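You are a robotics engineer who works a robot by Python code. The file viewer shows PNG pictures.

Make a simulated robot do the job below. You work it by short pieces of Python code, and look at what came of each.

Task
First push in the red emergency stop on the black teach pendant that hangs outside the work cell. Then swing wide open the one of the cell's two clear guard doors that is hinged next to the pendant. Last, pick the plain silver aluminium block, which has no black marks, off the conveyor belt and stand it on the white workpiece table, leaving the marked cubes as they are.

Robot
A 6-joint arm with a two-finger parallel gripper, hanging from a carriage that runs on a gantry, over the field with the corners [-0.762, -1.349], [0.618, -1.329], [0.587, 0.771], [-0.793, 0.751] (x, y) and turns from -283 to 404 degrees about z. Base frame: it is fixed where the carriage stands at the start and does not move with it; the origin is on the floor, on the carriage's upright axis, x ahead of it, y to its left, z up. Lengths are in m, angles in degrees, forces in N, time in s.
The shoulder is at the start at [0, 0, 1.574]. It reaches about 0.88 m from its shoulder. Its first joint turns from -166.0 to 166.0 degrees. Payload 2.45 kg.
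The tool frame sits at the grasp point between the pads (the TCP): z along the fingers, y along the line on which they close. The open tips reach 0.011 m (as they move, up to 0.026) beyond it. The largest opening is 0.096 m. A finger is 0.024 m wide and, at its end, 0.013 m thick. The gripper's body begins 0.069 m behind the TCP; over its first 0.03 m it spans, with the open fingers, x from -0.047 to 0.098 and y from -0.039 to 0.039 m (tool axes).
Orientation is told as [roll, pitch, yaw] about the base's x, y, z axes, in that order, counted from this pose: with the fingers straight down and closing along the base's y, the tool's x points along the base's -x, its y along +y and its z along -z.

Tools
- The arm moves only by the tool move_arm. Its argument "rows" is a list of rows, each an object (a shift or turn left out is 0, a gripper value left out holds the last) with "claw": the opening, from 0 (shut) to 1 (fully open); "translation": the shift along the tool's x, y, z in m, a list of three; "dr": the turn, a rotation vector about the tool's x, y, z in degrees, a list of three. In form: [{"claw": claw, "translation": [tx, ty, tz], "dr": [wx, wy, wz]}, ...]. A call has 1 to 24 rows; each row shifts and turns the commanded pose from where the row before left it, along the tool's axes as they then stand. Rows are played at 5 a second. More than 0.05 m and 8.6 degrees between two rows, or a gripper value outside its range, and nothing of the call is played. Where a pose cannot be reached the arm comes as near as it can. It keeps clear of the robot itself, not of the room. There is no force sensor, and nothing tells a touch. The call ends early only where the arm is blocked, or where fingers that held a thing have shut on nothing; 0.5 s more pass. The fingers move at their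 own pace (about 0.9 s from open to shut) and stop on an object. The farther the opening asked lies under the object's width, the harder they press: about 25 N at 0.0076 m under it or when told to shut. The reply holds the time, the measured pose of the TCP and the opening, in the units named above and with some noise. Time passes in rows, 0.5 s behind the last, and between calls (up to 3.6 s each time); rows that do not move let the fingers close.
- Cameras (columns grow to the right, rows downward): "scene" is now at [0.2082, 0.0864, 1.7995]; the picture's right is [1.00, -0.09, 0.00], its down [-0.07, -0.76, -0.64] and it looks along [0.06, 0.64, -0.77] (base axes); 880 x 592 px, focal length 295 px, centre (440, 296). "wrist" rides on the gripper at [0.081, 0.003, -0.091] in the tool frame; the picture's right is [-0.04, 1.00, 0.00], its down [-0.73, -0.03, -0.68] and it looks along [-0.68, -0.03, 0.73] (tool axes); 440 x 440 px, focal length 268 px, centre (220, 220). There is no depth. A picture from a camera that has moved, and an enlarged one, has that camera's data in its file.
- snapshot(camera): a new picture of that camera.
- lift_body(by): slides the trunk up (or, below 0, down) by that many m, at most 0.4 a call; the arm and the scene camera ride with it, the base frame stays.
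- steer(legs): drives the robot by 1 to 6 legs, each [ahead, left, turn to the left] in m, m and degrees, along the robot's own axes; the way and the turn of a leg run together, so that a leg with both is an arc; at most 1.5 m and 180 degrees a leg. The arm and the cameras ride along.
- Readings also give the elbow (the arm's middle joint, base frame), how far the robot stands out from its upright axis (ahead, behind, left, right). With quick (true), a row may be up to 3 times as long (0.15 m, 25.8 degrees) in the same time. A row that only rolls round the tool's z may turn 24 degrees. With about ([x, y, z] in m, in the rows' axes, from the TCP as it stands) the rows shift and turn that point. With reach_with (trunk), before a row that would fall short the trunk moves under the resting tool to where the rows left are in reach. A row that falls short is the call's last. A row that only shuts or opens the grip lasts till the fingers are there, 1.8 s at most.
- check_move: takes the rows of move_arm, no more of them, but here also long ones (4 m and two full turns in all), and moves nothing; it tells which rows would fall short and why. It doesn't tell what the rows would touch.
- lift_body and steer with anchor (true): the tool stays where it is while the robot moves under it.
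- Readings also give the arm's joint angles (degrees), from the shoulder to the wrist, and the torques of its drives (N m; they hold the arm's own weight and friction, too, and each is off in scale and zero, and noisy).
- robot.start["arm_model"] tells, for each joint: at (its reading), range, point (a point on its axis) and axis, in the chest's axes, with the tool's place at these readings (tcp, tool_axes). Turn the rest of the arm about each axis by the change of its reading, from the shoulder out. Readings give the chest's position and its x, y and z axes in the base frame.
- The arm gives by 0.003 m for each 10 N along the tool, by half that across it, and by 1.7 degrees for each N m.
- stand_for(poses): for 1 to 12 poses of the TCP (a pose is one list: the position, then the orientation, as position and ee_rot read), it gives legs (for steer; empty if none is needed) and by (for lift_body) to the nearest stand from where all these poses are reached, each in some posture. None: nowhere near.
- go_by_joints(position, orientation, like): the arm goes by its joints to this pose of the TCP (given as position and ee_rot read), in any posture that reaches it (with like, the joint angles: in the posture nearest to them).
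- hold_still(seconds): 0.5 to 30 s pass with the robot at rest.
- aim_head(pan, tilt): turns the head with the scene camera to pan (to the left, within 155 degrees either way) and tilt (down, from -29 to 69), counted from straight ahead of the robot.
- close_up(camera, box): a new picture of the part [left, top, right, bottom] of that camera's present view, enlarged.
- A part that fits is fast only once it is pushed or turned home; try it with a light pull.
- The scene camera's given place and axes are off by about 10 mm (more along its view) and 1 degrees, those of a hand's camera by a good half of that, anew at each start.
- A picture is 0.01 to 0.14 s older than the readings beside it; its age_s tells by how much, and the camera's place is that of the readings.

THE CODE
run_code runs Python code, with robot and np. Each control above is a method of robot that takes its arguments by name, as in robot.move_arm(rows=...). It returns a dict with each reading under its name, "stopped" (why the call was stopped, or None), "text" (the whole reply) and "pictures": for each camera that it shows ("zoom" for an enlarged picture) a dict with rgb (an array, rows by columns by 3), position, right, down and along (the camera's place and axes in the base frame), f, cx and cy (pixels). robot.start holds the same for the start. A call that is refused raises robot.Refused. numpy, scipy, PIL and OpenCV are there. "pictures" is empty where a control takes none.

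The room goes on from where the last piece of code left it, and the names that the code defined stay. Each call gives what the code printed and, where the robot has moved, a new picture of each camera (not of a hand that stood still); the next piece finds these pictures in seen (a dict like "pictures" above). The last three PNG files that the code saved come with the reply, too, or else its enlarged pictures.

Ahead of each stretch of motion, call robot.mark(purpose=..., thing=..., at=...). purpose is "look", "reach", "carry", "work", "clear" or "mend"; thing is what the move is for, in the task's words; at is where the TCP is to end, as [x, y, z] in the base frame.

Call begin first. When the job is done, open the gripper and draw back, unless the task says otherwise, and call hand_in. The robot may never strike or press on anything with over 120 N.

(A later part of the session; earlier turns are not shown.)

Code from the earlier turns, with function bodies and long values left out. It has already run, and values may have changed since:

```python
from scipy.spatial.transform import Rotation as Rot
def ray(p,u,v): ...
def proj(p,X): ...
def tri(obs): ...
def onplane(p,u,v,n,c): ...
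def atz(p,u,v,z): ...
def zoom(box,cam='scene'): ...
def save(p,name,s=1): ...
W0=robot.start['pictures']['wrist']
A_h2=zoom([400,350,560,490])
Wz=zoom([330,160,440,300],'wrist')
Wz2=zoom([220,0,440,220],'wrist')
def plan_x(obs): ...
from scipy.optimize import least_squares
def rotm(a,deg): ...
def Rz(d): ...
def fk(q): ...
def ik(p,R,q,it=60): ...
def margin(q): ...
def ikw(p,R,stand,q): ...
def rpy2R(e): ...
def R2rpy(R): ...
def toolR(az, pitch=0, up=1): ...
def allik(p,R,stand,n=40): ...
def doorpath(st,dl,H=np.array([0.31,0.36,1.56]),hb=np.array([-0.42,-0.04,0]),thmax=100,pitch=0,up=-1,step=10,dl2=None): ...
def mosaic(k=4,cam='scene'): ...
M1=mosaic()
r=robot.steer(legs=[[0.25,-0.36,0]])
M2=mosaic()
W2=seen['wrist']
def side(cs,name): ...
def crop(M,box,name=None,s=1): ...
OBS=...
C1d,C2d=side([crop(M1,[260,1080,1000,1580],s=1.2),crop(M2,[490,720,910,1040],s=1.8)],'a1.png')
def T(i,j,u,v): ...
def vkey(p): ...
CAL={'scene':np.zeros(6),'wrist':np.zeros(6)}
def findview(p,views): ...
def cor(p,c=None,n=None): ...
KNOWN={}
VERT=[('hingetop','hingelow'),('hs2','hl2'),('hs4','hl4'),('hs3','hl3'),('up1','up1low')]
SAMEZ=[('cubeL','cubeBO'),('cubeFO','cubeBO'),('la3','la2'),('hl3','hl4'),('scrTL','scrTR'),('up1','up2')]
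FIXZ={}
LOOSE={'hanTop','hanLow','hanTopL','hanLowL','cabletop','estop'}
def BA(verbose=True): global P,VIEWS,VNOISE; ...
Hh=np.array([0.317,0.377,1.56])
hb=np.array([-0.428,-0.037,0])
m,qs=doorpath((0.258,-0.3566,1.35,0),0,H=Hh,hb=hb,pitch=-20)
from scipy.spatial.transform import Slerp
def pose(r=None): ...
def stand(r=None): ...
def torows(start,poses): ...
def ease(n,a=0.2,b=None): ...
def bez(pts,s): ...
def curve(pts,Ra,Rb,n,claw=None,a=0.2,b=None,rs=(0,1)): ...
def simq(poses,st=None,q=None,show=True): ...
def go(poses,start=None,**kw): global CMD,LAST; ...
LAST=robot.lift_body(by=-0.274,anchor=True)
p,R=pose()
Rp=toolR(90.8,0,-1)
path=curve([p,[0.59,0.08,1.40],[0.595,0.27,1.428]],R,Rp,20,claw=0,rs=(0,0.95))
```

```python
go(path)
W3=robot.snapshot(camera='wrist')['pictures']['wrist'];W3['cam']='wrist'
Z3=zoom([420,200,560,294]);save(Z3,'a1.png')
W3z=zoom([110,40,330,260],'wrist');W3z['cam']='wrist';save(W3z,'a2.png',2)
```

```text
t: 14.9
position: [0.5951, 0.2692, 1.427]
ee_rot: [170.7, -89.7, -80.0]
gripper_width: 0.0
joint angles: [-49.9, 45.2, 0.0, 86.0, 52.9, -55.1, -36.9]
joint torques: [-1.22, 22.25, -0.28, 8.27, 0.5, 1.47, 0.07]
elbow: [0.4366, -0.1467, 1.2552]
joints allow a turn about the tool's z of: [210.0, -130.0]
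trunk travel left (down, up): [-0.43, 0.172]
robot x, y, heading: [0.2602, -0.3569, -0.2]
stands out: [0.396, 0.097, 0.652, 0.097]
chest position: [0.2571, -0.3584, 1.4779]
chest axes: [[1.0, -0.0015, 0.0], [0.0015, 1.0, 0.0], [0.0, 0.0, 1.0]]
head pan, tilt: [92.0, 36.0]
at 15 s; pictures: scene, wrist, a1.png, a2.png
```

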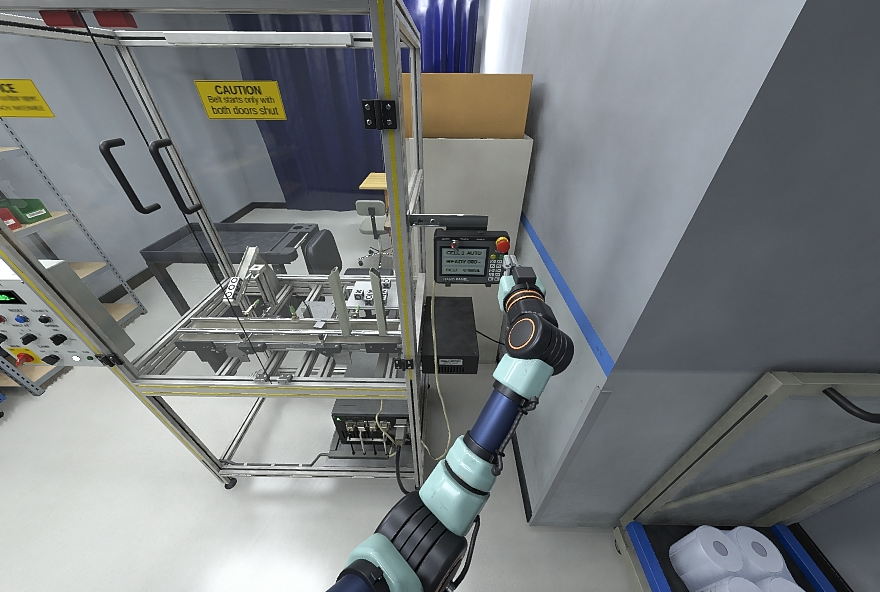

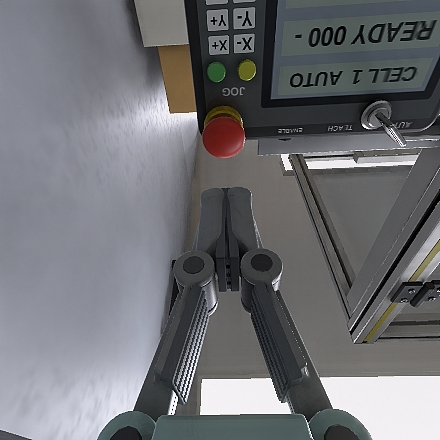

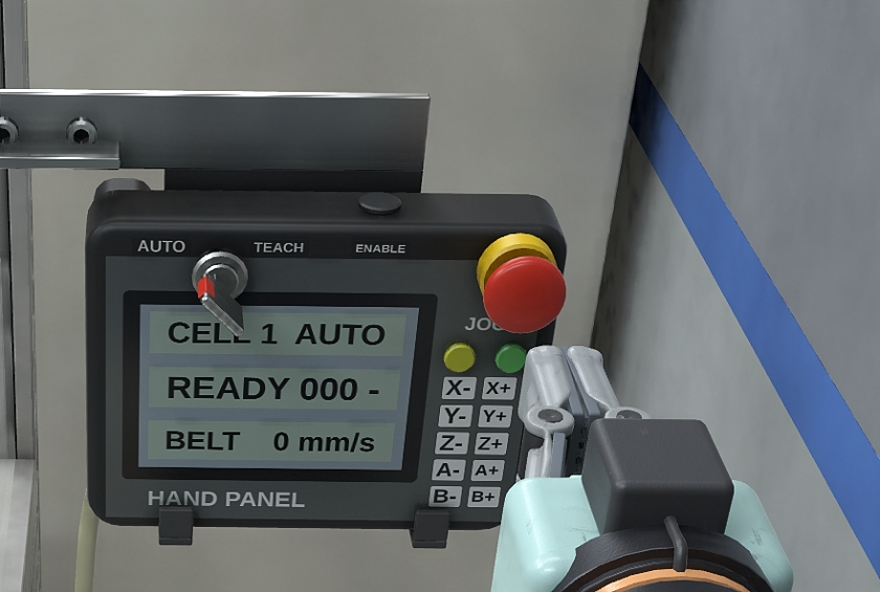

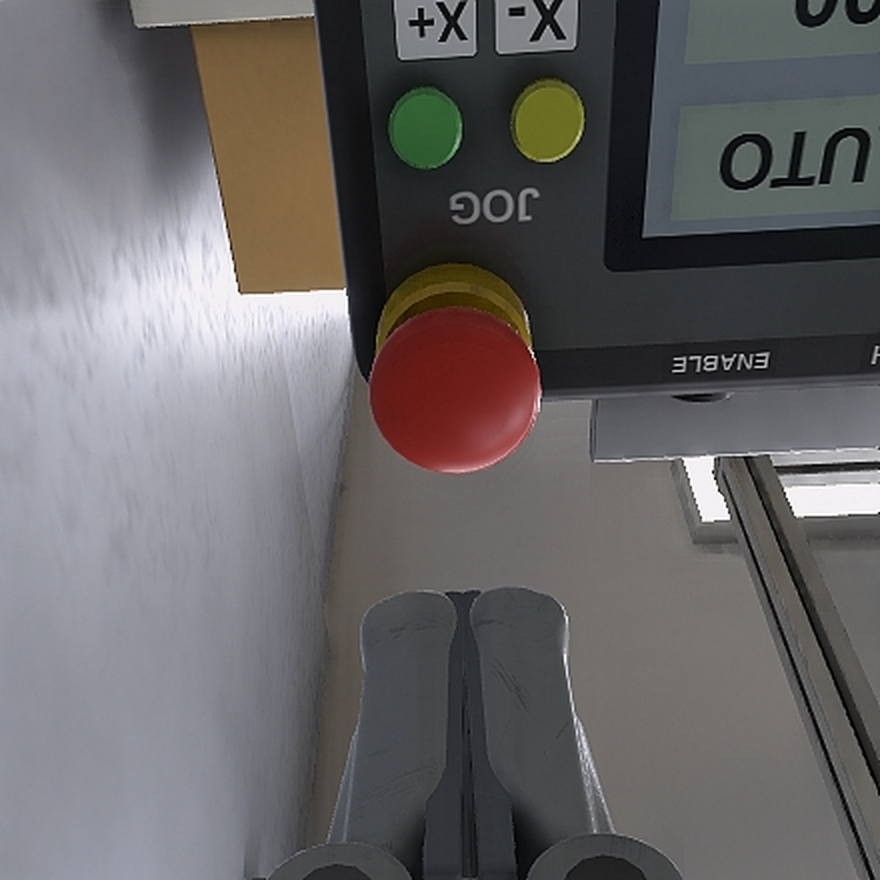

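```python
def scaled(p,s):
    o=dict(p);o['f']=p['f']*s;o['cx']=p['cx']*s;o['cy']=p['cy']*s;return o
def wz(box,name=None,s=2):
    z=zoom(box,'wrist');z['cam']='wrist'
    if name: save(z,name,s)
    return scaled(z,s)
W3s=scaled(W3z,2)
for k,uv in {'scrTL':(140,306),'scrTR':(414,309),'scrBL':(139,467),'scrBR':(402,471),'ybtn':(459,358),'gbtn':(511,359),'enable':(380,202),'estop':(524,295),'bs2':(81,133),'brk_end':(430,96)}.items(): OBS[k].append((Z3,*uv))
for k,uv in {'scrTR':(642,237),'ybtn':(549,124),'gbtn':(425,130),'estop':(455,390),'brk_end':(594,460)}.items(): OBS[k].append((W3s,*uv))
p3,R3=pose()
OBS['tipTop']=[(Z3,564,349)];KNOWN['tipTop']=(p3+R3@[-0.011,0,0.022],np.array([0.0005,0.003,0.0015]))
OBS['tipBot']=[(W3s,462,592)];KNOWN['tipBot']=(p3+R3@[0.011,0,0.022],np.array([0.0005,0.003,0.0015]))
W3h=wz([360,255,440,335],'a1.png');W3b=wz([300,50,440,190],'a2.png')
BA(['estop','hingetop','tipTop','tipBot','scrTL','scrTR','scrBL']);print(KNOWN)
```

```text
cost 71.26839262677754 n 186
scene [ 0.0374  0.4808 -0.1104] [ 0.0101 -0.0033 -0.0018] sd [0.0659 0.0962 0.0824] [0.0012 0.0013 0.0018]
wrist [-0.2654 -0.6275  0.2448] [-0.002  -0.0118 -0.0009] sd [0.3546 0.2588 0.3089] [0.0011 0.0018 0.0014]
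hingetop [0.3326 0.381  1.7029] [0.0007 0.0014 0.0015] [0.3 0.5 0.5]
scrTL [0.4537 0.3828 1.4066] [0.0006 0.0013 0.0014] [0.7 0.3 0.6 0.8]
scrTR [0.5599 0.3842 1.407 ] [0.0006 0.0013 0.0013] [0.8 0.3 1.2 4.5 0.7]
scrBL [0.4542 0.3826 1.3345] [0.0007 0.0013 0.0015] [0.1 0.6 0.7 0.4]
scrBR [0.5602 0.3871 1.3315] [0.0008 0.0016 0.0016] [4.5 1.9 1.7]
estop [0.5947 0.3625 1.4238] [0.0008 0.0015 0.0015] [0.3 0.1 0.2 0.1 0.3]
up1 [0.0873 0.5313 1.2237] [0.0011 0.0019 0.0017] [1.5 0.4 3.1]
tipTop [0.5951 0.2914 1.4395] [0.0005 0.0022 0.0013] [0.4]
tipBot [0.5946 0.2926 1.4157] [0.0005 0.0024 0.0014] [0.1]
{'tipTop': (array([0.5948, 0.2911, 1.4381]), array([0.0005, 0.003 , 0.0015])), 'tipBot': (array([0.5948, 0.2913, 1.4161]), array([0.0005, 0.003 , 0.0015]))}
at 15 s; pictures: a1.png, a2.png
```

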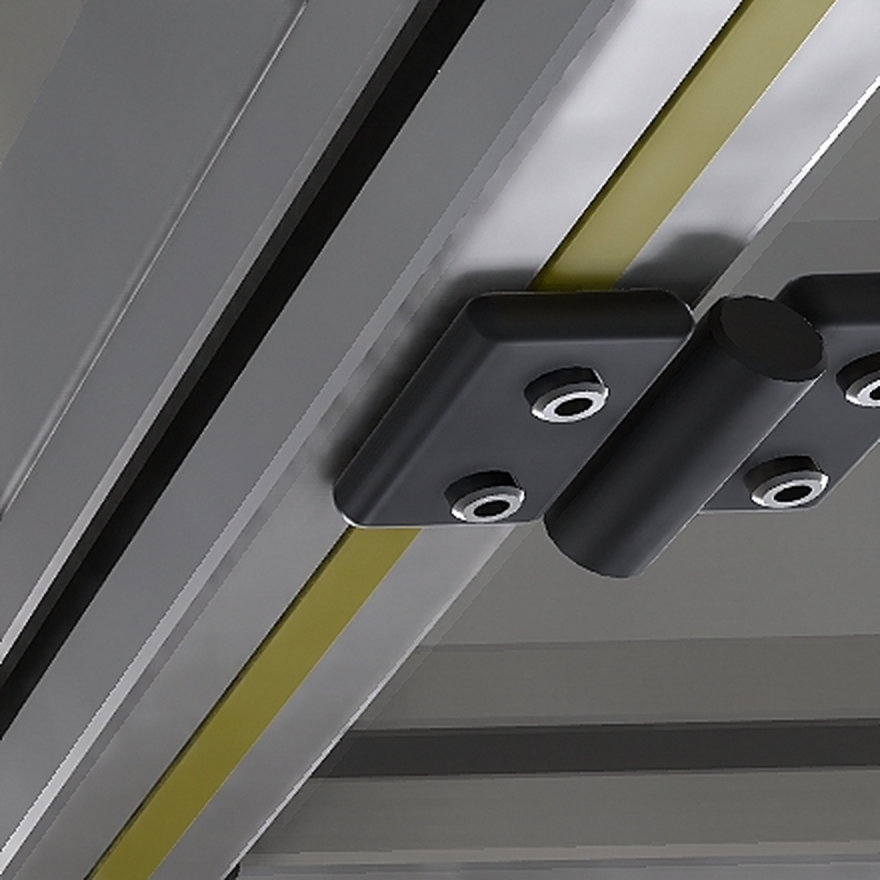

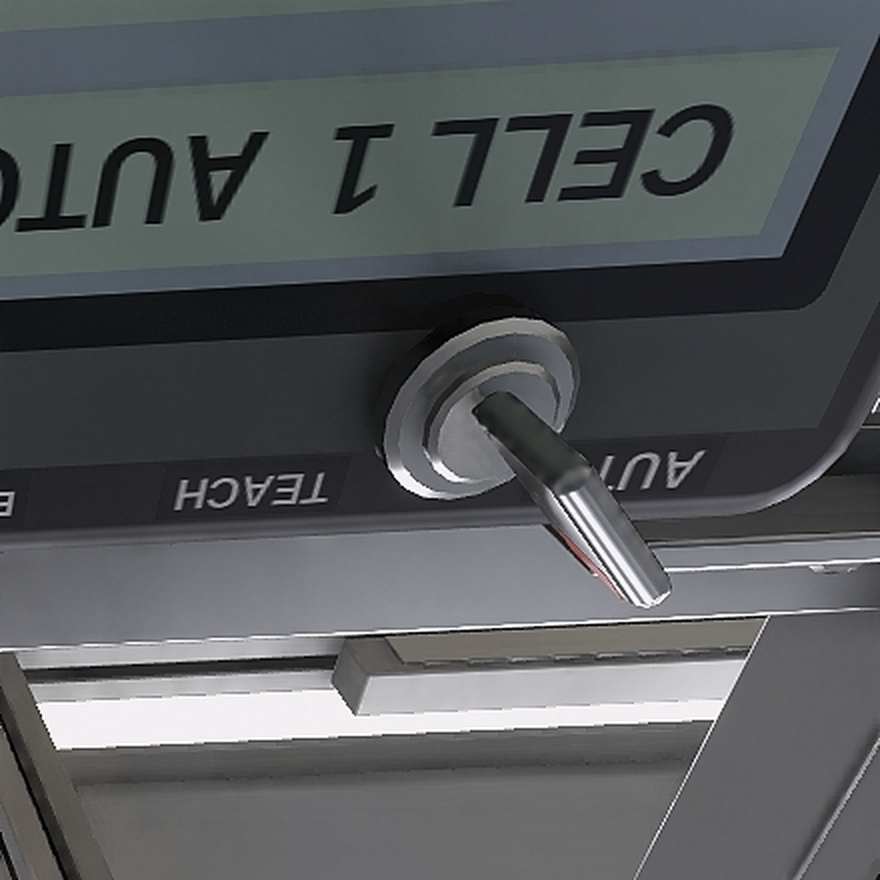

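```python
OBS['hs4'].append((W3h,572,403));OBS['hs2'].append((W3h,490,505));OBS['hs1'].append((W3h,792,490));OBS['scrTL'].append((W3b,782,256))
OBS['scrBR']=OBS['scrBR'][1:];OBS['scrTR'][3]=(Z3,416,309)
BA(['estop','hingetop','tipTop','tipBot','scrTL','scrTR','scrBL'])
E=P['estop'].copy();ax=Rp[:,2]
pc=E-ax*(0.0055+0.024)
print('contact TCP',pc)
p,R=pose()
path=curve([p,pc-ax*0.03,pc-ax*0.006],R,Rp,4,claw=0,a=0.3,b=0.5)+[(pc+ax*d,Rp,0) for d in (-0.002,0.002,0.006,0.009,0.012)]
robot.mark(purpose='work',thing='red emergency stop on the teach pendant',at=[float(v) for v in path[-1][0]])
go(path);print(CMD[0],CMD[0]-pose()[0])
Z4=zoom([420,200,560,294]);save(Z4,'a1.png')
wz([110,80,330,300],'a2.png');
```

```text
cost 55.557854192500926 n 192
scene [ 0.0303  0.4867 -0.1036] [ 0.01   -0.0032 -0.0018] sd [0.0639 0.0941 0.081 ] [0.0011 0.0012 0.0016]
wrist [-0.3107 -0.6702  0.4042] [-0.002  -0.0121 -0.0009] sd [0.1664 0.187  0.1724] [0.001  0.0015 0.001 ]
hingetop [0.3325 0.3808 1.7029] [0.0007 0.0013 0.0014] [0.3 0.6 0.5]
scrTL [0.4536 0.3823 1.4068] [0.0006 0.0011 0.0013] [0.8 0.5 0.4 0.9 0.2]
scrTR [0.5598 0.384  1.407 ] [0.0005 0.0011 0.0013] [0.5 0.3 1.2 2.6 0.8]
scrBL [0.4541 0.3823 1.3346] [0.0006 0.0012 0.0014] [0.1 0.5 0.7 0.3]
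estop [0.5947 0.3623 1.4237] [0.0008 0.0014 0.0015] [0.3 0.2 0.2 0.1 0.3]
up1 [0.0872 0.5312 1.2236] [0.0011 0.0018 0.0017] [1.6 0.4 3.1]
tipTop [0.5951 0.2915 1.4394] [0.0005 0.0021 0.0013] [0.3]
tipBot [0.5946 0.2928 1.4156] [0.0004 0.0024 0.0014] [0.1]
contact TCP [0.5951 0.3328 1.4237]
t: 17.0
position: [0.5954, 0.3419, 1.4233]
ee_rot: [12.9, -89.8, 78.1]
gripper_width: 0.0
joint angles: [-54.5, 54.1, 0.0, 66.8, 55.0, -46.5, -44.6]
joint torques: [-5.23, 24.98, -0.27, 7.0, 0.47, 1.11, 0.01]
elbow: [0.4367, -0.1054, 1.2969]
joints allow a turn about the tool's z of: [210.0, -120.0]
trunk travel left (down, up): [-0.43, 0.172]
robot x, y, heading: [0.2602, -0.357, -0.2]
stands out: [0.398, 0.096, 0.724, 0.098]
chest position: [0.2567, -0.3592, 1.4786]
chest axes: [[1.0, -0.0018, 0.0], [0.0018, 1.0, -0.001], [0.0, 0.001, 1.0]]
head pan, tilt: [92.0, 36.0]
[0.5949 0.3448 1.4237] [-0.0005  0.0029  0.0004]
at 17 s; pictures: scene, wrist, a1.png, a2.png
```

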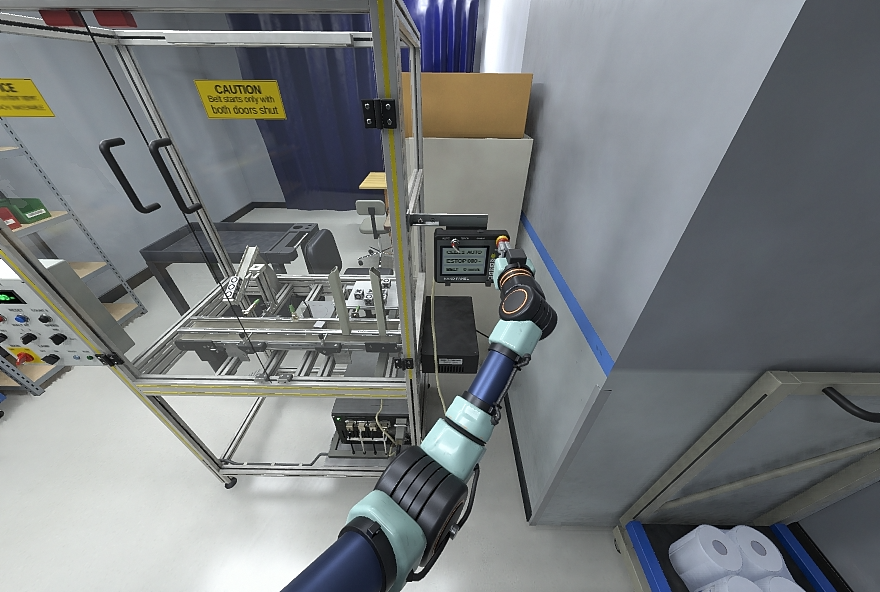

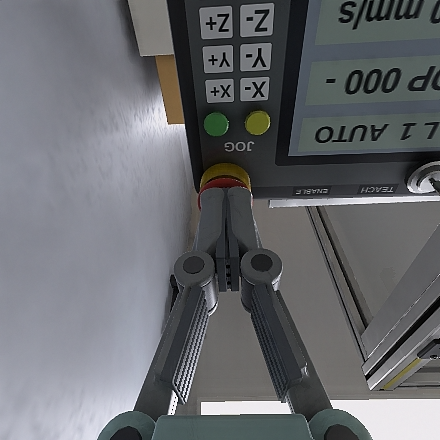

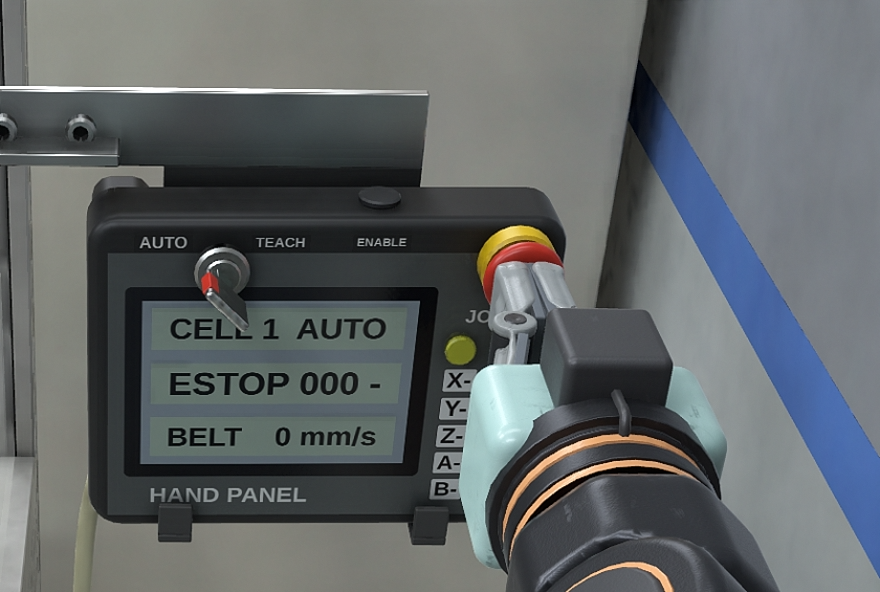

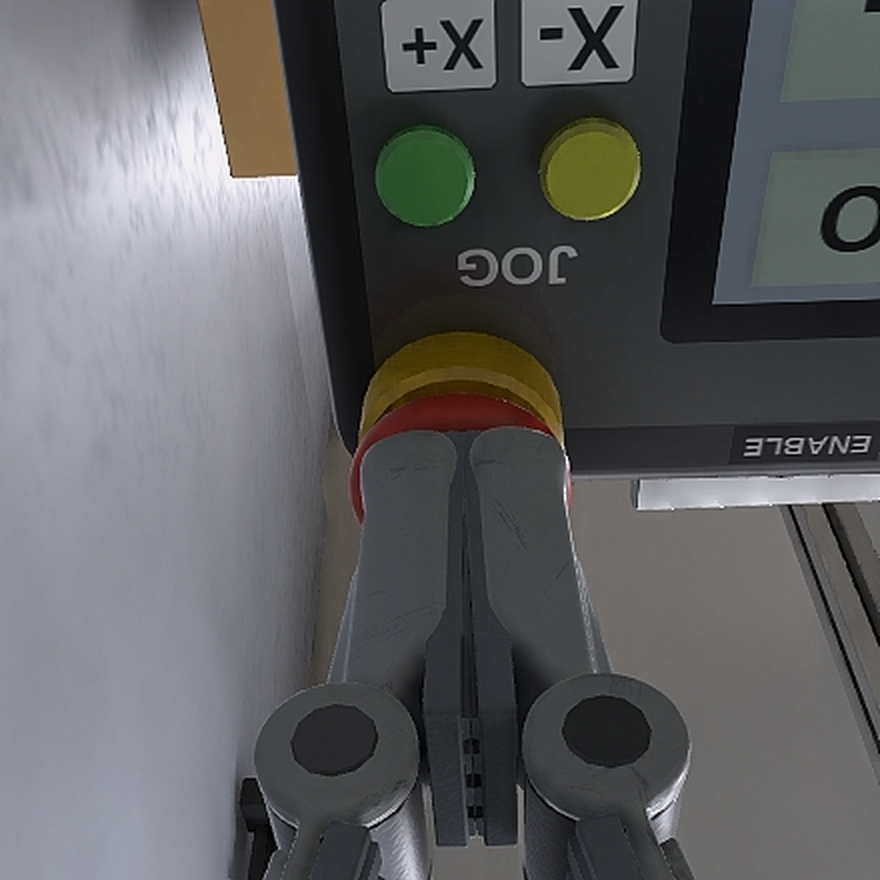

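```python
p,R=CMD
path=curve([p,p-ax*0.06,[0.565,0.265,1.43]],R,R,4,claw=0,a=0.3,b=0.3)
robot.mark(purpose='clear',thing='red emergency stop on the teach pendant',at=[0.565,0.265,1.43])
go(path,start=CMD)
Z5=zoom([420,200,560,294]);save(Z5,'a1.png')
Z5h=zoom([80,125,230,226]);save(Z5h,'a2.png')
Z5n=zoom([0,60,150,160]);Z5p=zoom([0,270,150,371]);side([Z5n,Z5p],'a3.png');
```

```text
t: 18.4
position: [0.5646, 0.2652, 1.4301]
ee_rot: [9.2, -89.7, 81.6]
gripper_width: 0.0
joint angles: [-52.3, 42.7, 0.0, 92.5, 48.2, -56.8, -31.6]
joint torques: [-0.56, 22.28, -0.16, 7.76, 0.48, 1.49, 0.03]
elbow: [0.4213, -0.1467, 1.2423]
joints allow a turn about the tool's z of: [200.0, -140.0]
trunk travel left (down, up): [-0.43, 0.172]
robot x, y, heading: [0.2602, -0.3569, -0.2]
stands out: [0.364, 0.097, 0.648, 0.097]
chest position: [0.2568, -0.3579, 1.4768]
chest axes: [[1.0, -0.0015, 0.0], [0.0015, 1.0, 0.0], [0.0, 0.0, 1.0]]
head pan, tilt: [92.0, 36.0]
at 18 s; pictures: scene, wrist, a1.png, a2.png, a3.png
```

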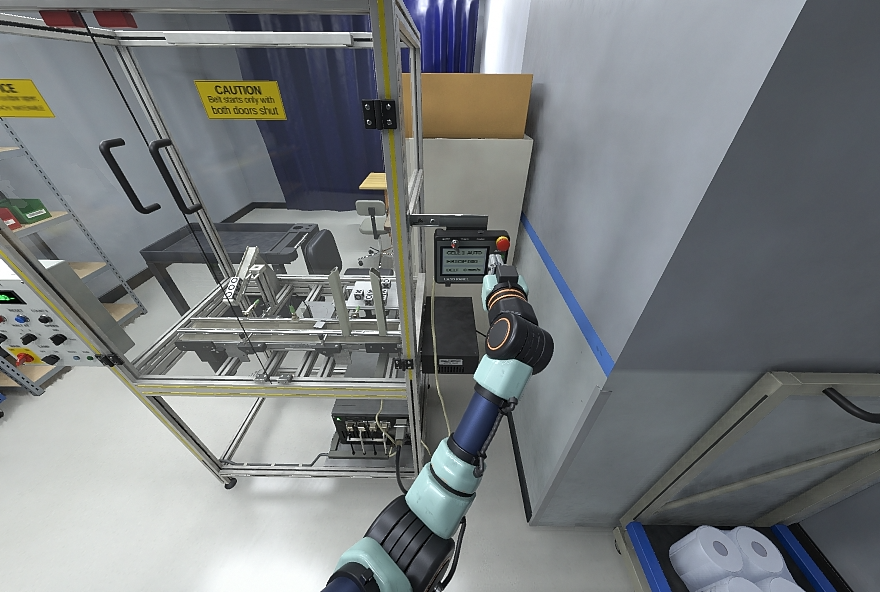

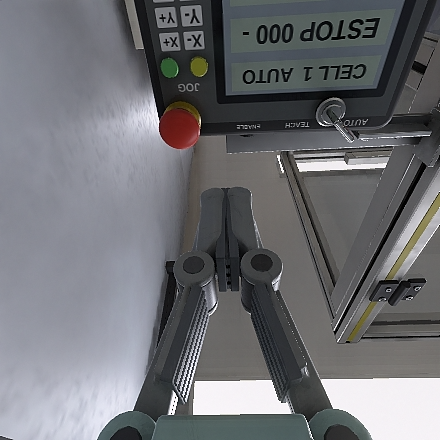

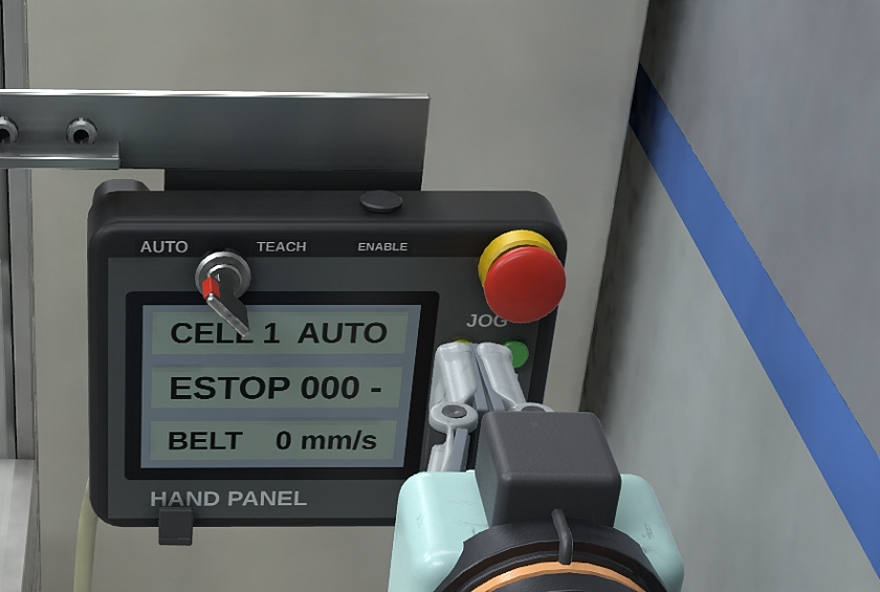

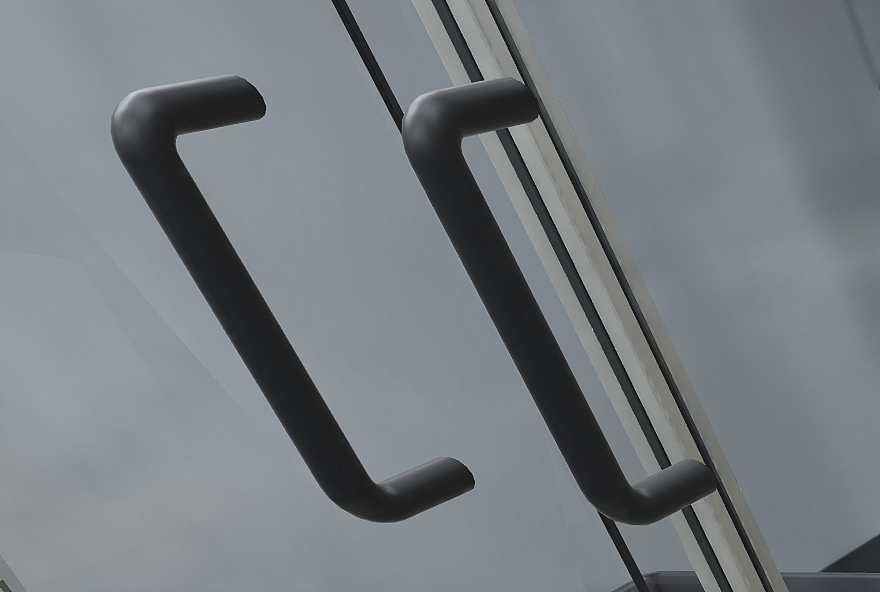

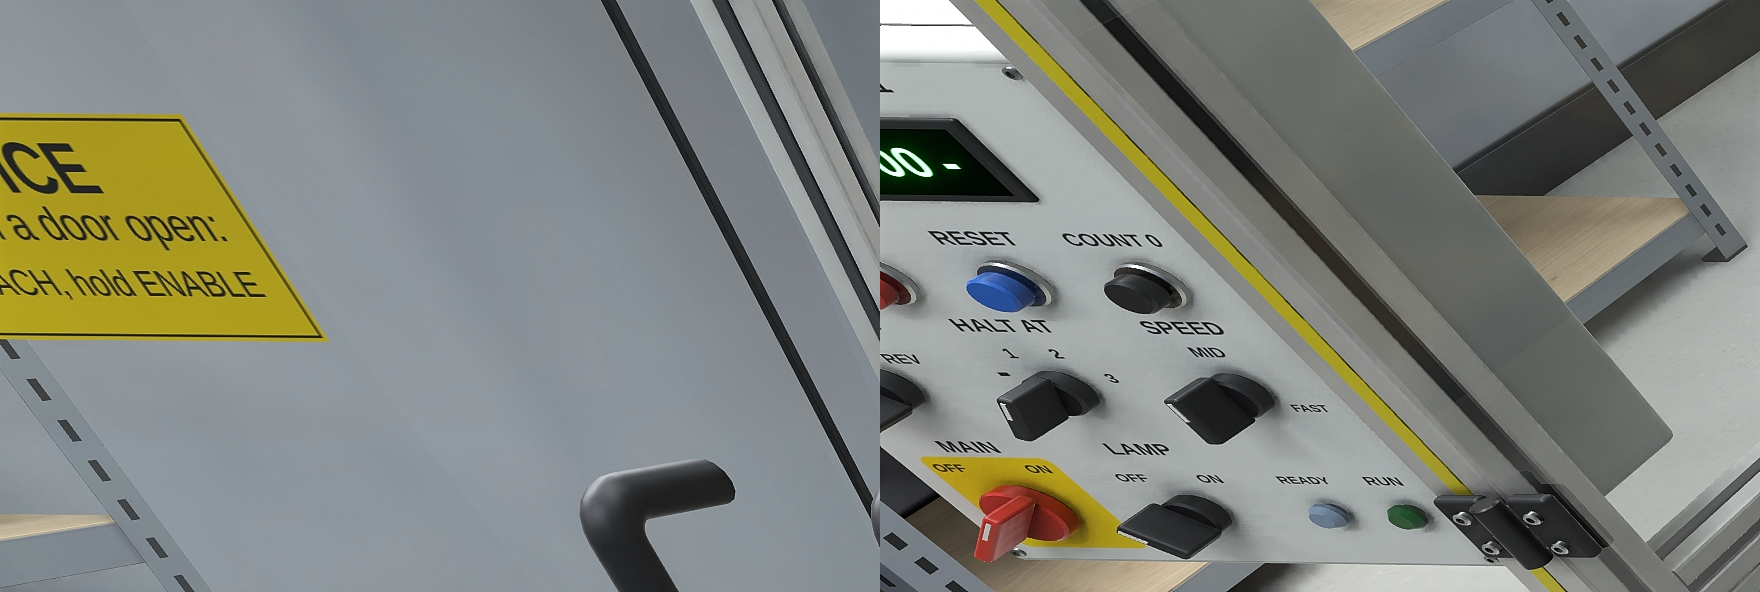

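```python
def corv(p):
    i=findview(p,VIEWS)
    return cor(p,None,None if i is None else VNOISE[i])
def C(obs): return [(corv(p),u,v) for p,u,v in obs]
barobs=[(C1d,600,350),(C2d,1398,330),(Z5h,514,300)]
bar,zs=plan_x(C(barobs));print(bar,zs)
print('left bar',plan_x(C([(C1d,228,350),(C2d,1091,330),(Z5h,238,300)])))
robot.mark(purpose='reach',thing='handle of the guard door next to the pendant',at=[float(bar[0]),0.265,1.55])
LAST=robot.lift_body(by=-0.177,anchor=True);print(LAST['text'])
Rd=toolR(90.5,-10,-1)
G=np.array([bar[0],bar[1]-0.002,1.56]);Hh=np.array([*P['hingetop'][:2],1.56])
pre=G-Rd[:,2]*0.075
p,R=pose()
path=curve([p,[0.3,0.21,1.48],[-0.06,0.19,1.53],pre],R,Rd,19,claw=(0,0.55))
simq(path)
def arc(ths,claw=0): return [(Hh+Rz(t)@(G-Hh),Rz(t)@Rd,claw) for t in ths]
qs=simq(path,show=False);simq(arc(range(0,111,10)),q=qs[-1])
print(robot.check_move(rows=torows(pose(),path))['text'])
print(robot.check_move(rows=torows(pose(),path[8::10]+arc(range(0,106,5))))['text'])
```

```text
[-0.0845  0.333 ] [array([-0.0845,  0.333 ,  1.5828]), array([-0.0842,  0.3332,  1.5714]), array([-0.0847,  0.3328,  1.577 ])]
left bar (array([-0.1833,  0.3366]), [array([-0.1833,  0.3366,  1.5756]), array([-0.183 ,  0.3369,  1.5681]), array([-0.1835,  0.3364,  1.5748])])
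t: 21.4
position: [0.5642, 0.2654, 1.4304]
ee_rot: [11.9, -89.7, 79.1]
gripper_width: 0.0
joint angles: [-52.3, 64.1, 0.0, 88.4, 42.0, -69.1, -18.0]
joint torques: [-1.15, 23.34, -0.19, 6.7, 0.22, 1.73, 0.04]
elbow: [0.464, -0.0947, 1.1776]
trunk travel left (down, up): [-0.253, 0.349]
robot x, y, heading: [0.2602, -0.3569, -0.2]
stands out: [0.358, 0.097, 0.648, 0.097]
chest position: [0.2572, -0.3562, 1.3005]
chest axes: [[1.0, -0.0015, 0.0], [0.0015, 1.0, 0.0], [0.0, 0.0, 1.0]]
head pan, tilt: [92.0, 36.0]
[0.559 0.264 1.431] [-53.  64.   0.  90.  42. -70. -17.] m 45 e 0.0 elb [ 0.46 -0.09  1.18] wr [0.56 0.04 1.43]
[0.542 0.261 1.435] [-54.  63.   0.  93.  40. -71. -15.] m 44 e 0.0 elb [ 0.45 -0.09  1.17] wr [0.55 0.04 1.43]
[0.514 0.255 1.44 ] [-56.  62.   0.  98.  37. -73. -12.] m 42 e 0.0 elb [ 0.44 -0.08  1.17] wr [0.52 0.03 1.44]
[0.474 0.248 1.447] [-60.  61.   0. 104.  32. -76.  -8.] m 39 e 0.0 elb [ 0.42 -0.07  1.16] wr [0.48 0.03 1.44]
[0.431 0.242 1.454] [-65.  60.   0. 110.  27. -79.  -5.] m 36 e 0.0 elb [ 0.4  -0.06  1.15] wr [0.43 0.02 1.45]
[0.388 0.235 1.462] [-70.  60.   0. 114.  21. -82.  -2.] m 33 e 0.0 elb [ 0.37 -0.05  1.15] wr [0.39 0.01 1.45]
[0.345 0.23  1.469] [-76.  60.   0. 117.  15. -84.  -1.] m 30 e 0.0 elb [ 0.34 -0.04  1.15] wr [0.35 0.01 1.46]
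[0.301 0.225 1.476] [-83.  60.   0. 119.   8. -86.  -0.] m 28 e 0.0 elb [ 0.3  -0.03  1.16] wr [0.3  0.   1.46]
[0.258 0.221 1.483] [-90.  61.   0. 120.   1. -87.   0.] m 27 e 0.0 elb [ 0.26 -0.03  1.16] wr [0.26 0.   1.47]
[0.214 0.218 1.49 ] [-97.  62.   0. 120.  -6. -87.  -0.] m 27 e 0.0 elb [ 0.22 -0.03  1.17] wr [ 0.22 -0.    1.47]
[0.17  0.216 1.498] [-104.   63.    0.  118.  -13.  -85.   -0.] m 29 e 0.0 elb [ 0.18 -0.03  1.17] wr [ 0.17 -0.    1.47]
[0.127 0.215 1.505] [-110.   64.    0.  116.  -19.  -83.    0.] m 31 e 0.0 elb [ 0.14 -0.04  1.18] wr [ 0.13 -0.01  1.48]
[0.083 0.215 1.512] [-116.   65.    0.  112.  -26.  -80.    2.] m 35 e 0.0 elb [ 0.11 -0.05  1.18] wr [ 0.09 -0.    1.48]
[0.04  0.217 1.52 ] [-121.   66.    0.  106.  -31.  -76.    4.] m 39 e 0.0 elb [ 0.08 -0.07  1.19] wr [ 0.04 -0.    1.49]
[-0.004  0.221  1.527] [-126.   69.    0.   99.  -37.  -72.    7.] m 38 e 0.0 elb [ 0.06 -0.08  1.2 ] wr [-0.    0.    1.49]
[-0.043  0.23   1.535] [-129.   71.    0.   91.  -42.  -67.   12.] m 35 e 0.0 elb [ 0.04 -0.09  1.22] wr [-0.04  0.01  1.5 ]
[-0.069  0.241  1.541] [-131.   74.    0.   84.  -45.  -64.   16.] m 33 e 0.0 elb [ 0.03 -0.09  1.24] wr [-0.07  0.02  1.5 ]
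[-0.081  0.252  1.546] [-131.   76.    0.   79.  -46.  -61.   18.] m 33 e 0.0 elb [ 0.03 -0.09  1.25] wr [-0.08  0.03  1.51]
[-0.084  0.257  1.547] [-131.   76.    0.   77.  -47.  -61.   19.] m 33 e 0.0 elb [ 0.03 -0.09  1.25] wr [-0.08  0.04  1.51]
[-0.084  0.331  1.56 ] [-126.   86.    0.   54.  -49.  -50.   29.] m 38 e 0.0 elb [ 0.05 -0.07  1.31] wr [-0.08  0.11  1.52]
[-0.069  0.259  1.56 ] [-126.   76.    0.   84.  -28.  -62.   10.] m 38 e 0.0 elb [ 0.05 -0.07  1.25] wr [-0.03  0.04  1.52]
[-0.042  0.191  1.56 ] [-123.   71.    0.  104.  -13.  -75.    1.] m 40 e 0.0 elb [ 0.07 -0.07  1.22] wr [ 0.03 -0.01  1.52]
[-0.004  0.129  1.56 ] [-117.   70.    0.  119.    4.  -89.    1.] m 26 e 0.0 elb [ 0.1  -0.05  1.22] wr [ 0.11 -0.06  1.52]
[0.045 0.075 1.56 ] [-105.   72.    0.  129.   26.  -99.    9.] m 16 e 0.0 elb [ 0.17 -0.02  1.22] wr [ 0.19 -0.09  1.52]
[0.103 0.029 1.56 ] [-87.  73.   0. 133.  53. -96.  21.] m 14 e 0.0 elb [ 0.28 -0.01  1.23] wr [ 0.27 -0.11  1.52]
[ 0.167 -0.005  1.56 ] [-68.  72.   0. 131.  79. -84.  23.] m 16 e 0.0 elb [ 0.39 -0.03  1.23] wr [ 0.36 -0.11  1.52]
[ 0.237 -0.028  1.56 ] [-54.  71.   0. 122. 104. -77.  12.] m 25 e 0.0 elb [ 0.46 -0.08  1.22] wr [ 0.44 -0.1   1.52]
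[ 0.309 -0.038  1.56 ] [-47.  71.   0. 108. 124. -81.  -1.] m 34 e 0.0 elb [ 0.5  -0.1   1.22] wr [ 0.52 -0.07  1.52]
[ 0.382 -0.036  1.56 ] [-43.  74.   0.  89. 138. -92. -11.] m 23 e 0.0 elb [ 0.51 -0.12  1.24] wr [ 0.6  -0.03  1.52]
[ 0.454 -0.021  1.56 ] [ -42.   82.    0.   63.  147. -109.  -18.] m 6 e 0.0 elb [ 0.52 -0.12  1.29] wr [0.67 0.02 1.52]
[0.522 0.006 1.56 ] [ -43.   96.    0.   29.  153. -131.  -21.] m -16 e 0.0229 elb [ 0.51 -0.12  1.37] wr [0.71 0.07 1.51]
every row is in reach
would fall short: row 24 (row 24: joint 5 at its end (1 is at the shoulder); short by 0.016 m and 2.0 degrees; no clear posture reaches the last pose from here; it does with the tool turned by [-3.0, -1.0, -15.0] degrees about the base axes; with reach_with the robot looks for a place from which the rows are in reach)
at 21 s; pictures: scene, wrist
```

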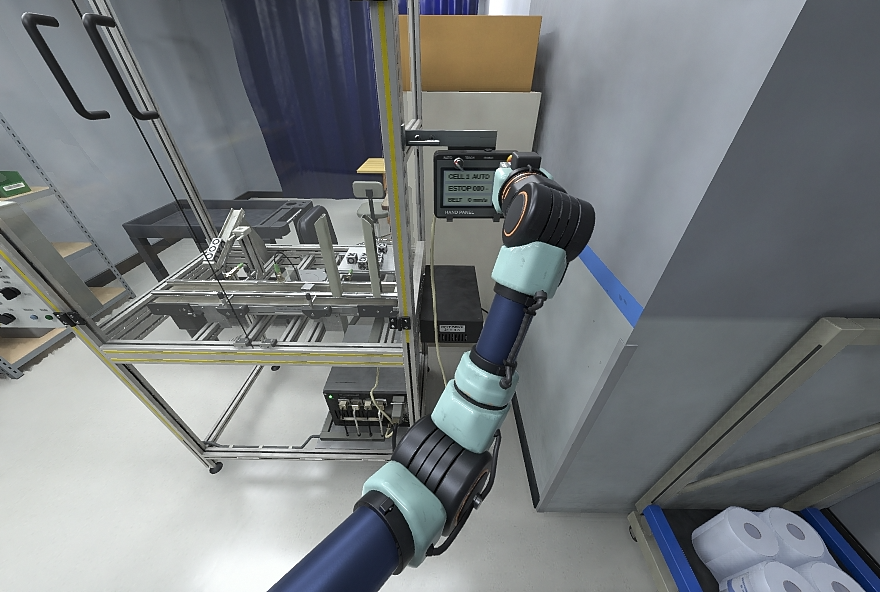

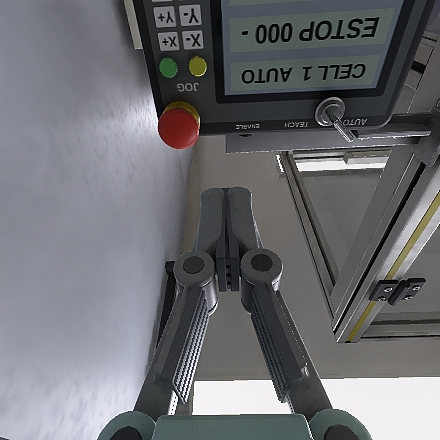

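```python
Rd=toolR(86,-10,-1)
G=np.array([-0.088,0.335,1.56]);pre=G-Rd[:,2]*0.075
p,R=pose()
path=curve([p,[0.3,0.21,1.48],[-0.07,0.19,1.53],pre],R,Rd,19,claw=(0.15,0.55))
qs=simq(path,show=False);simq(arc(range(0,106,5)),q=qs[-1])
robot.mark(purpose='reach',thing='handle of the guard door next to the pendant',at=[float(v) for v in G])
go(path)
W6=wz([0,0,440,440],'a1.png')
Z6=zoom([0,0,220,148]);save(Z6,'a2.png')
```

```text
[-0.088  0.335  1.56 ] [-127.   89.    0.   46.  -58.  -50.   38.] m 35 e 0.0 elb [ 0.04 -0.07  1.33] wr [-0.1   0.12  1.52]
[-0.082  0.299  1.56 ] [-128.   82.    0.   66.  -46.  -55.   23.] m 36 e 0.0 elb [ 0.04 -0.07  1.29] wr [-0.08  0.08  1.52]
[-0.074  0.263  1.56 ] [-128.   77.    0.   80.  -36.  -61.   14.] m 36 e 0.0 elb [ 0.04 -0.08  1.26] wr [-0.05  0.05  1.52]
[-0.062  0.228  1.56 ] [-127.   74.    0.   92.  -28.  -67.    7.] m 37 e 0.0 elb [ 0.05 -0.08  1.24] wr [-0.02  0.01  1.52]
[-0.047  0.194  1.56 ] [-126.   72.    0.  102.  -20.  -74.    2.] m 38 e 0.0 elb [ 0.05 -0.07  1.22] wr [ 0.01 -0.02  1.52]
[-0.029  0.162  1.56 ] [-124.   71.    0.  111.  -13.  -81.   -0.] m 34 e 0.0 elb [ 0.07 -0.07  1.22] wr [ 0.05 -0.04  1.52]
[-0.009  0.131  1.56 ] [-120.   70.    0.  118.   -4.  -88.   -1.] m 27 e 0.0 elb [ 0.08 -0.06  1.22] wr [ 0.09 -0.07  1.52]
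[0.014 0.102 1.56 ] [-116.   71.    0.  125.    5.  -95.    1.] m 20 e 0.0 elb [ 0.11 -0.04  1.22] wr [ 0.13 -0.08  1.52]
[0.04  0.075 1.56 ] [-109.   72.    0.  130.   17. -101.    6.] m 14 e 0.0 elb [ 0.14 -0.03  1.23] wr [ 0.17 -0.1   1.52]
[0.068 0.051 1.56 ] [-101.   73.    0.  133.   30. -103.   13.] m 12 e 0.0 elb [ 0.19 -0.01  1.23] wr [ 0.21 -0.11  1.52]
[0.097 0.029 1.56 ] [ -91.   74.    0.  135.   45. -101.   21.] m 12 e 0.0 elb [ 0.25 -0.01  1.24] wr [ 0.25 -0.12  1.52]
[0.129 0.01  1.56 ] [-80.  74.   0. 135.  60. -95.  26.] m 12 e 0.0 elb [ 0.32 -0.01  1.24] wr [ 0.3  -0.13  1.52]
[ 0.162 -0.006  1.56 ] [-70.  73.   0. 134.  74. -87.  26.] m 13 e 0.0 elb [ 0.38 -0.03  1.23] wr [ 0.34 -0.13  1.52]
[ 0.196 -0.02   1.56 ] [-61.  72.   0. 130.  86. -81.  23.] m 17 e 0.0 elb [ 0.43 -0.05  1.23] wr [ 0.39 -0.13  1.52]
[ 0.232 -0.03   1.56 ] [-54.  71.   0. 126.  99. -77.  17.] m 21 e 0.0 elb [ 0.46 -0.08  1.22] wr [ 0.43 -0.12  1.52]
[ 0.268 -0.037  1.56 ] [-49.  70.   0. 120. 110. -76.   9.] m 27 e 0.0 elb [ 0.48 -0.1   1.22] wr [ 0.47 -0.11  1.52]
[ 0.305 -0.041  1.56 ] [-45.  70.   0. 112. 120. -79.   2.] m 35 e 0.0 elb [ 0.5  -0.11  1.22] wr [ 0.52 -0.09  1.52]
[ 0.341 -0.042  1.56 ] [-43.  71.   0. 104. 129. -83.  -4.] m 32 e 0.0 elb [ 0.51 -0.12  1.22] wr [ 0.56 -0.08  1.52]
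[ 0.378 -0.04   1.56 ] [-42.  73.   0.  94. 135. -89.  -9.] m 26 e 0.0 elb [ 0.52 -0.12  1.23] wr [ 0.6  -0.05  1.52]
[ 0.415 -0.034  1.56 ] [-41.  76.   0.  82. 140. -97. -14.] m 18 e 0.0 elb [ 0.52 -0.13  1.25] wr [ 0.63 -0.03  1.52]
[ 0.451 -0.025  1.56 ] [ -41.   81.    0.   69.  144. -105.  -18.] m 10 e 0.0 elb [ 0.53 -0.12  1.28] wr [ 0.67 -0.    1.52]
[ 0.486 -0.014  1.56 ] [ -41.   87.    0.   51.  147. -116.  -22.] m -1 e 0.0 elb [ 0.53 -0.12  1.32] wr [0.7  0.03 1.52]
t: 25.7
position: [-0.0937, 0.2599, 1.5493]
ee_rot: [179.2, -79.8, -93.3]
gripper_width: 0.0512
joint angles: [-132.6, 78.8, 0.0, 70.1, -55.6, -60.1, 25.7]
joint torques: [-0.49, 24.88, -0.09, 7.05, -0.62, 1.6, 0.04]
elbow: [0.0185, -0.0936, 1.2675]
joints allow a turn about the tool's z of: [140.0, -190.0]
trunk travel left (down, up): [-0.253, 0.349]
robot x, y, heading: [0.2602, -0.3569, -0.2]
stands out: [0.31, 0.42, 0.645, 0.097]
chest position: [0.2572, -0.3563, 1.3006]
chest axes: [[1.0, -0.0015, 0.0], [0.0015, 1.0, -0.0001], [0.0, 0.0001, 1.0]]
head pan, tilt: [92.0, 36.0]
at 26 s; pictures: scene, wrist, a1.png, a2.png
```

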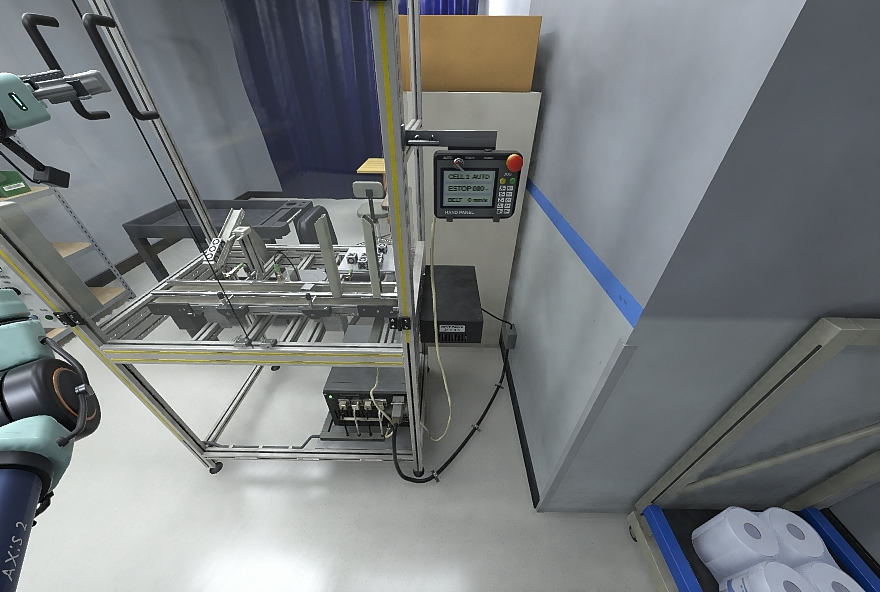

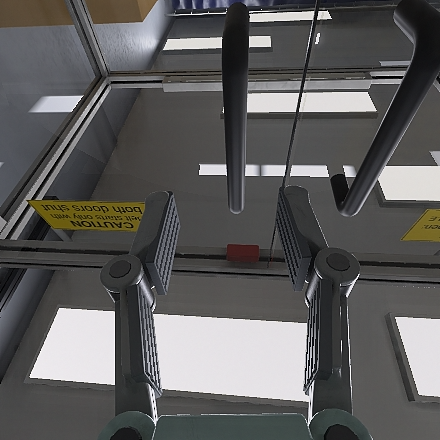

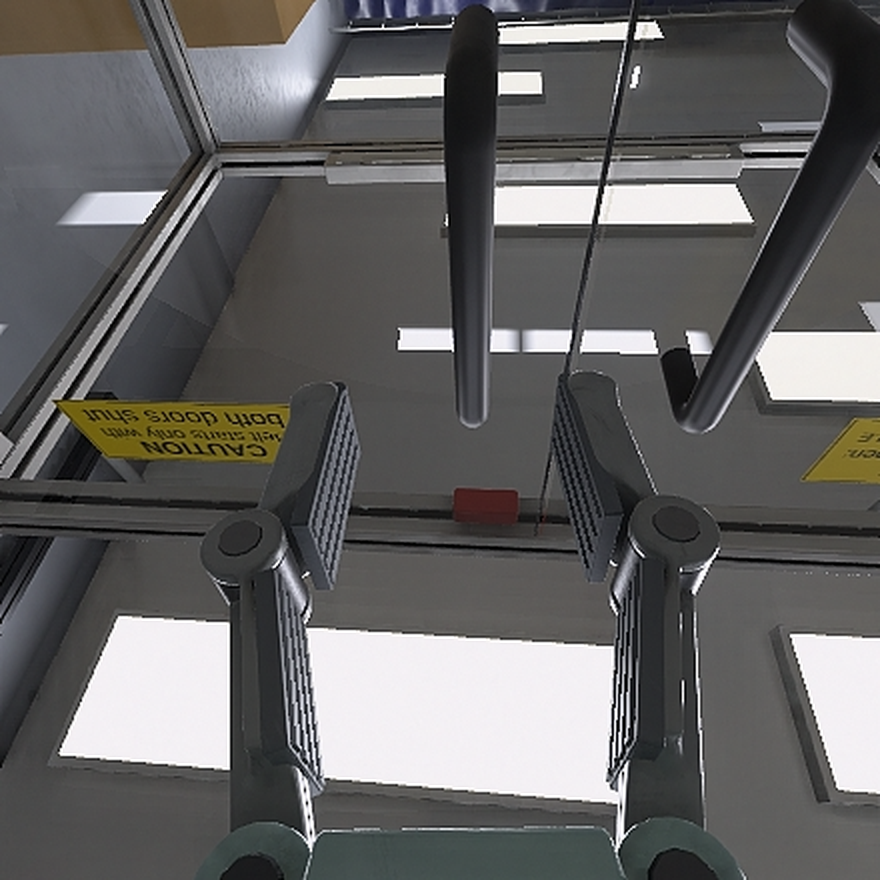

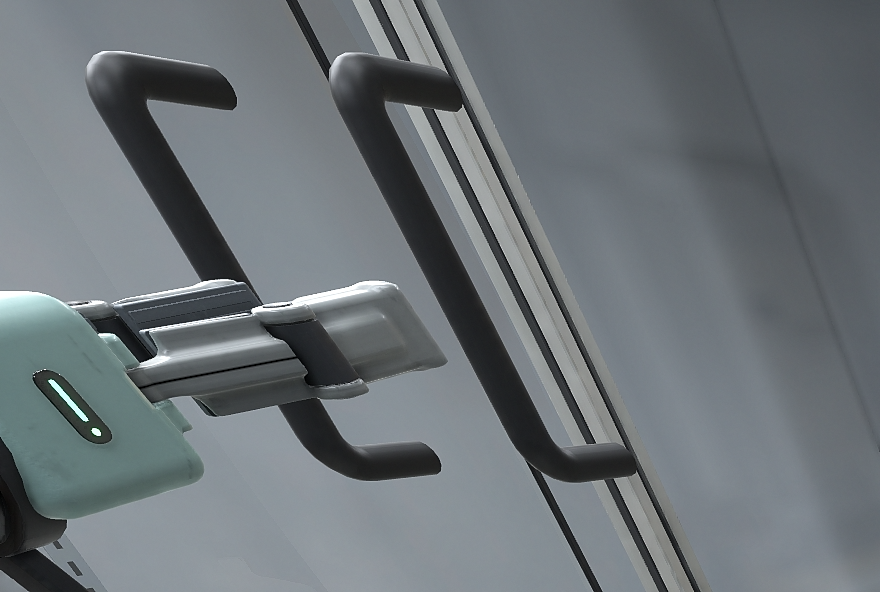

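```python
barobs2=barobs+[(W6,470,150),(W6,472,340),(Z6,457,300)]
bar,zs=plan_x(C(barobs2));print(bar,np.array(zs))
print('left bar',plan_x(C([(C1d,228,350),(C2d,1091,330),(Z5h,238,300),(W6,764,300)])))
print('left top mount',tri(C(OBS['hanTopL']+[(W6,676,358),(Z6,222,90)])))
print('top mount',tri(C(OBS['hanTop']+[(Z6,449,90)])))
print('gap',plan_x(C([(W6,591,250),(Z5h,368,60),(C1d,430,60)])))
w=corv(W6)
a=onplane(w,445,150,[0,1,0],bar[1]);b=onplane(w,496,150,[0,1,0],bar[1]);print('dia',a,b,np.linalg.norm(a-b))
p,R=pose();print(proj(w,p),proj(w,p+R@[0.012,0.0256,0.02]),proj(w,p+R@[0.012,-0.0256,0.02]))
```

```text
[-0.096   0.3436] [[-0.0966  0.3428  1.5726]
 [-0.0949  0.3447  1.5664]
 [-0.0953  0.3442  1.574 ]
 [-0.0961  0.3436  1.5136]
 [-0.0961  0.3436  1.5817]
 [-0.0969  0.3428  1.5593]]
left bar (array([-0.1902,  0.342 ]), [array([-0.1907,  0.3412,  1.5708]), array([-0.1895,  0.3428,  1.5655]), array([-0.1899,  0.3423,  1.5732]), array([-0.1908,  0.3416,  1.5623])])
left top mount (array([-0.1899,  0.3837,  1.629 ]), [array([ 1. , -1.1]), array([-0.6,  0.7]), array([-1.1, -1. ]), array([-2.7, -1. ])])
top mount (array([-0.0951,  0.385 ,  1.6294]), [array([ 0.6, -1. ]), array([2.4, 0.8]), array([-2.3, -0.7])])
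gap (array([-0.1419,  0.3852]), [array([-0.1419,  0.3852,  1.5724]), array([-0.1417,  0.3854,  1.6406]), array([-0.142 ,  0.3851,  1.6297])])
dia [-0.0894  0.3436  1.5134] [-0.1031  0.3436  1.5138] 0.01366819427617914
[450.1927 486.0817] [554.1914 386.2418] [341.7125 395.1851]
at 26 s; pictures: none, as the robot has not moved
```

```python
G=np.array([-0.0956,0.3465,1.562]);Hh=np.array([*P['hingetop'][:2],1.562])
p,R=pose()
path=curve([p,G-Rd[:,2]*0.05,G],R,Rd,5,claw=(0.55,0.4),a=0.3,b=0.5)+[(G,Rd,0)]
robot.mark(purpose='reach',thing='handle of the guard door next to the pendant',at=[float(v) for v in G])
go(path);print(CMD[0]-pose()[0])
Z7=zoom([0,0,220,148]);save(Z7,'a2.png')
```

```text
t: 27.7
position: [-0.0942, 0.3471, 1.5587]
ee_rot: [-179.1, -80.0, -94.9]
gripper_width: 0.0128
joint angles: [-127.1, 93.1, 0.0, 36.0, -62.7, -46.6, 44.3]
joint torques: [-1.05, 27.52, -0.17, 8.35, -1.0, 1.22, 0.11]
elbow: [0.0439, -0.0786, 1.3556]
joints allow a turn about the tool's z of: [120.0, -210.0]
trunk travel left (down, up): [-0.253, 0.349]
robot x, y, heading: [0.2602, -0.3569, -0.2]
stands out: [0.31, 0.425, 0.734, 0.096]
chest position: [0.2571, -0.3561, 1.3006]
chest axes: [[1.0, -0.0015, -0.0001], [0.0015, 1.0, 0.0001], [0.0001, -0.0001, 1.0]]
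head pan, tilt: [92.0, 36.0]
[-0.0014 -0.0006  0.0033]
at 28 s; pictures: scene, wrist, a2.png
```

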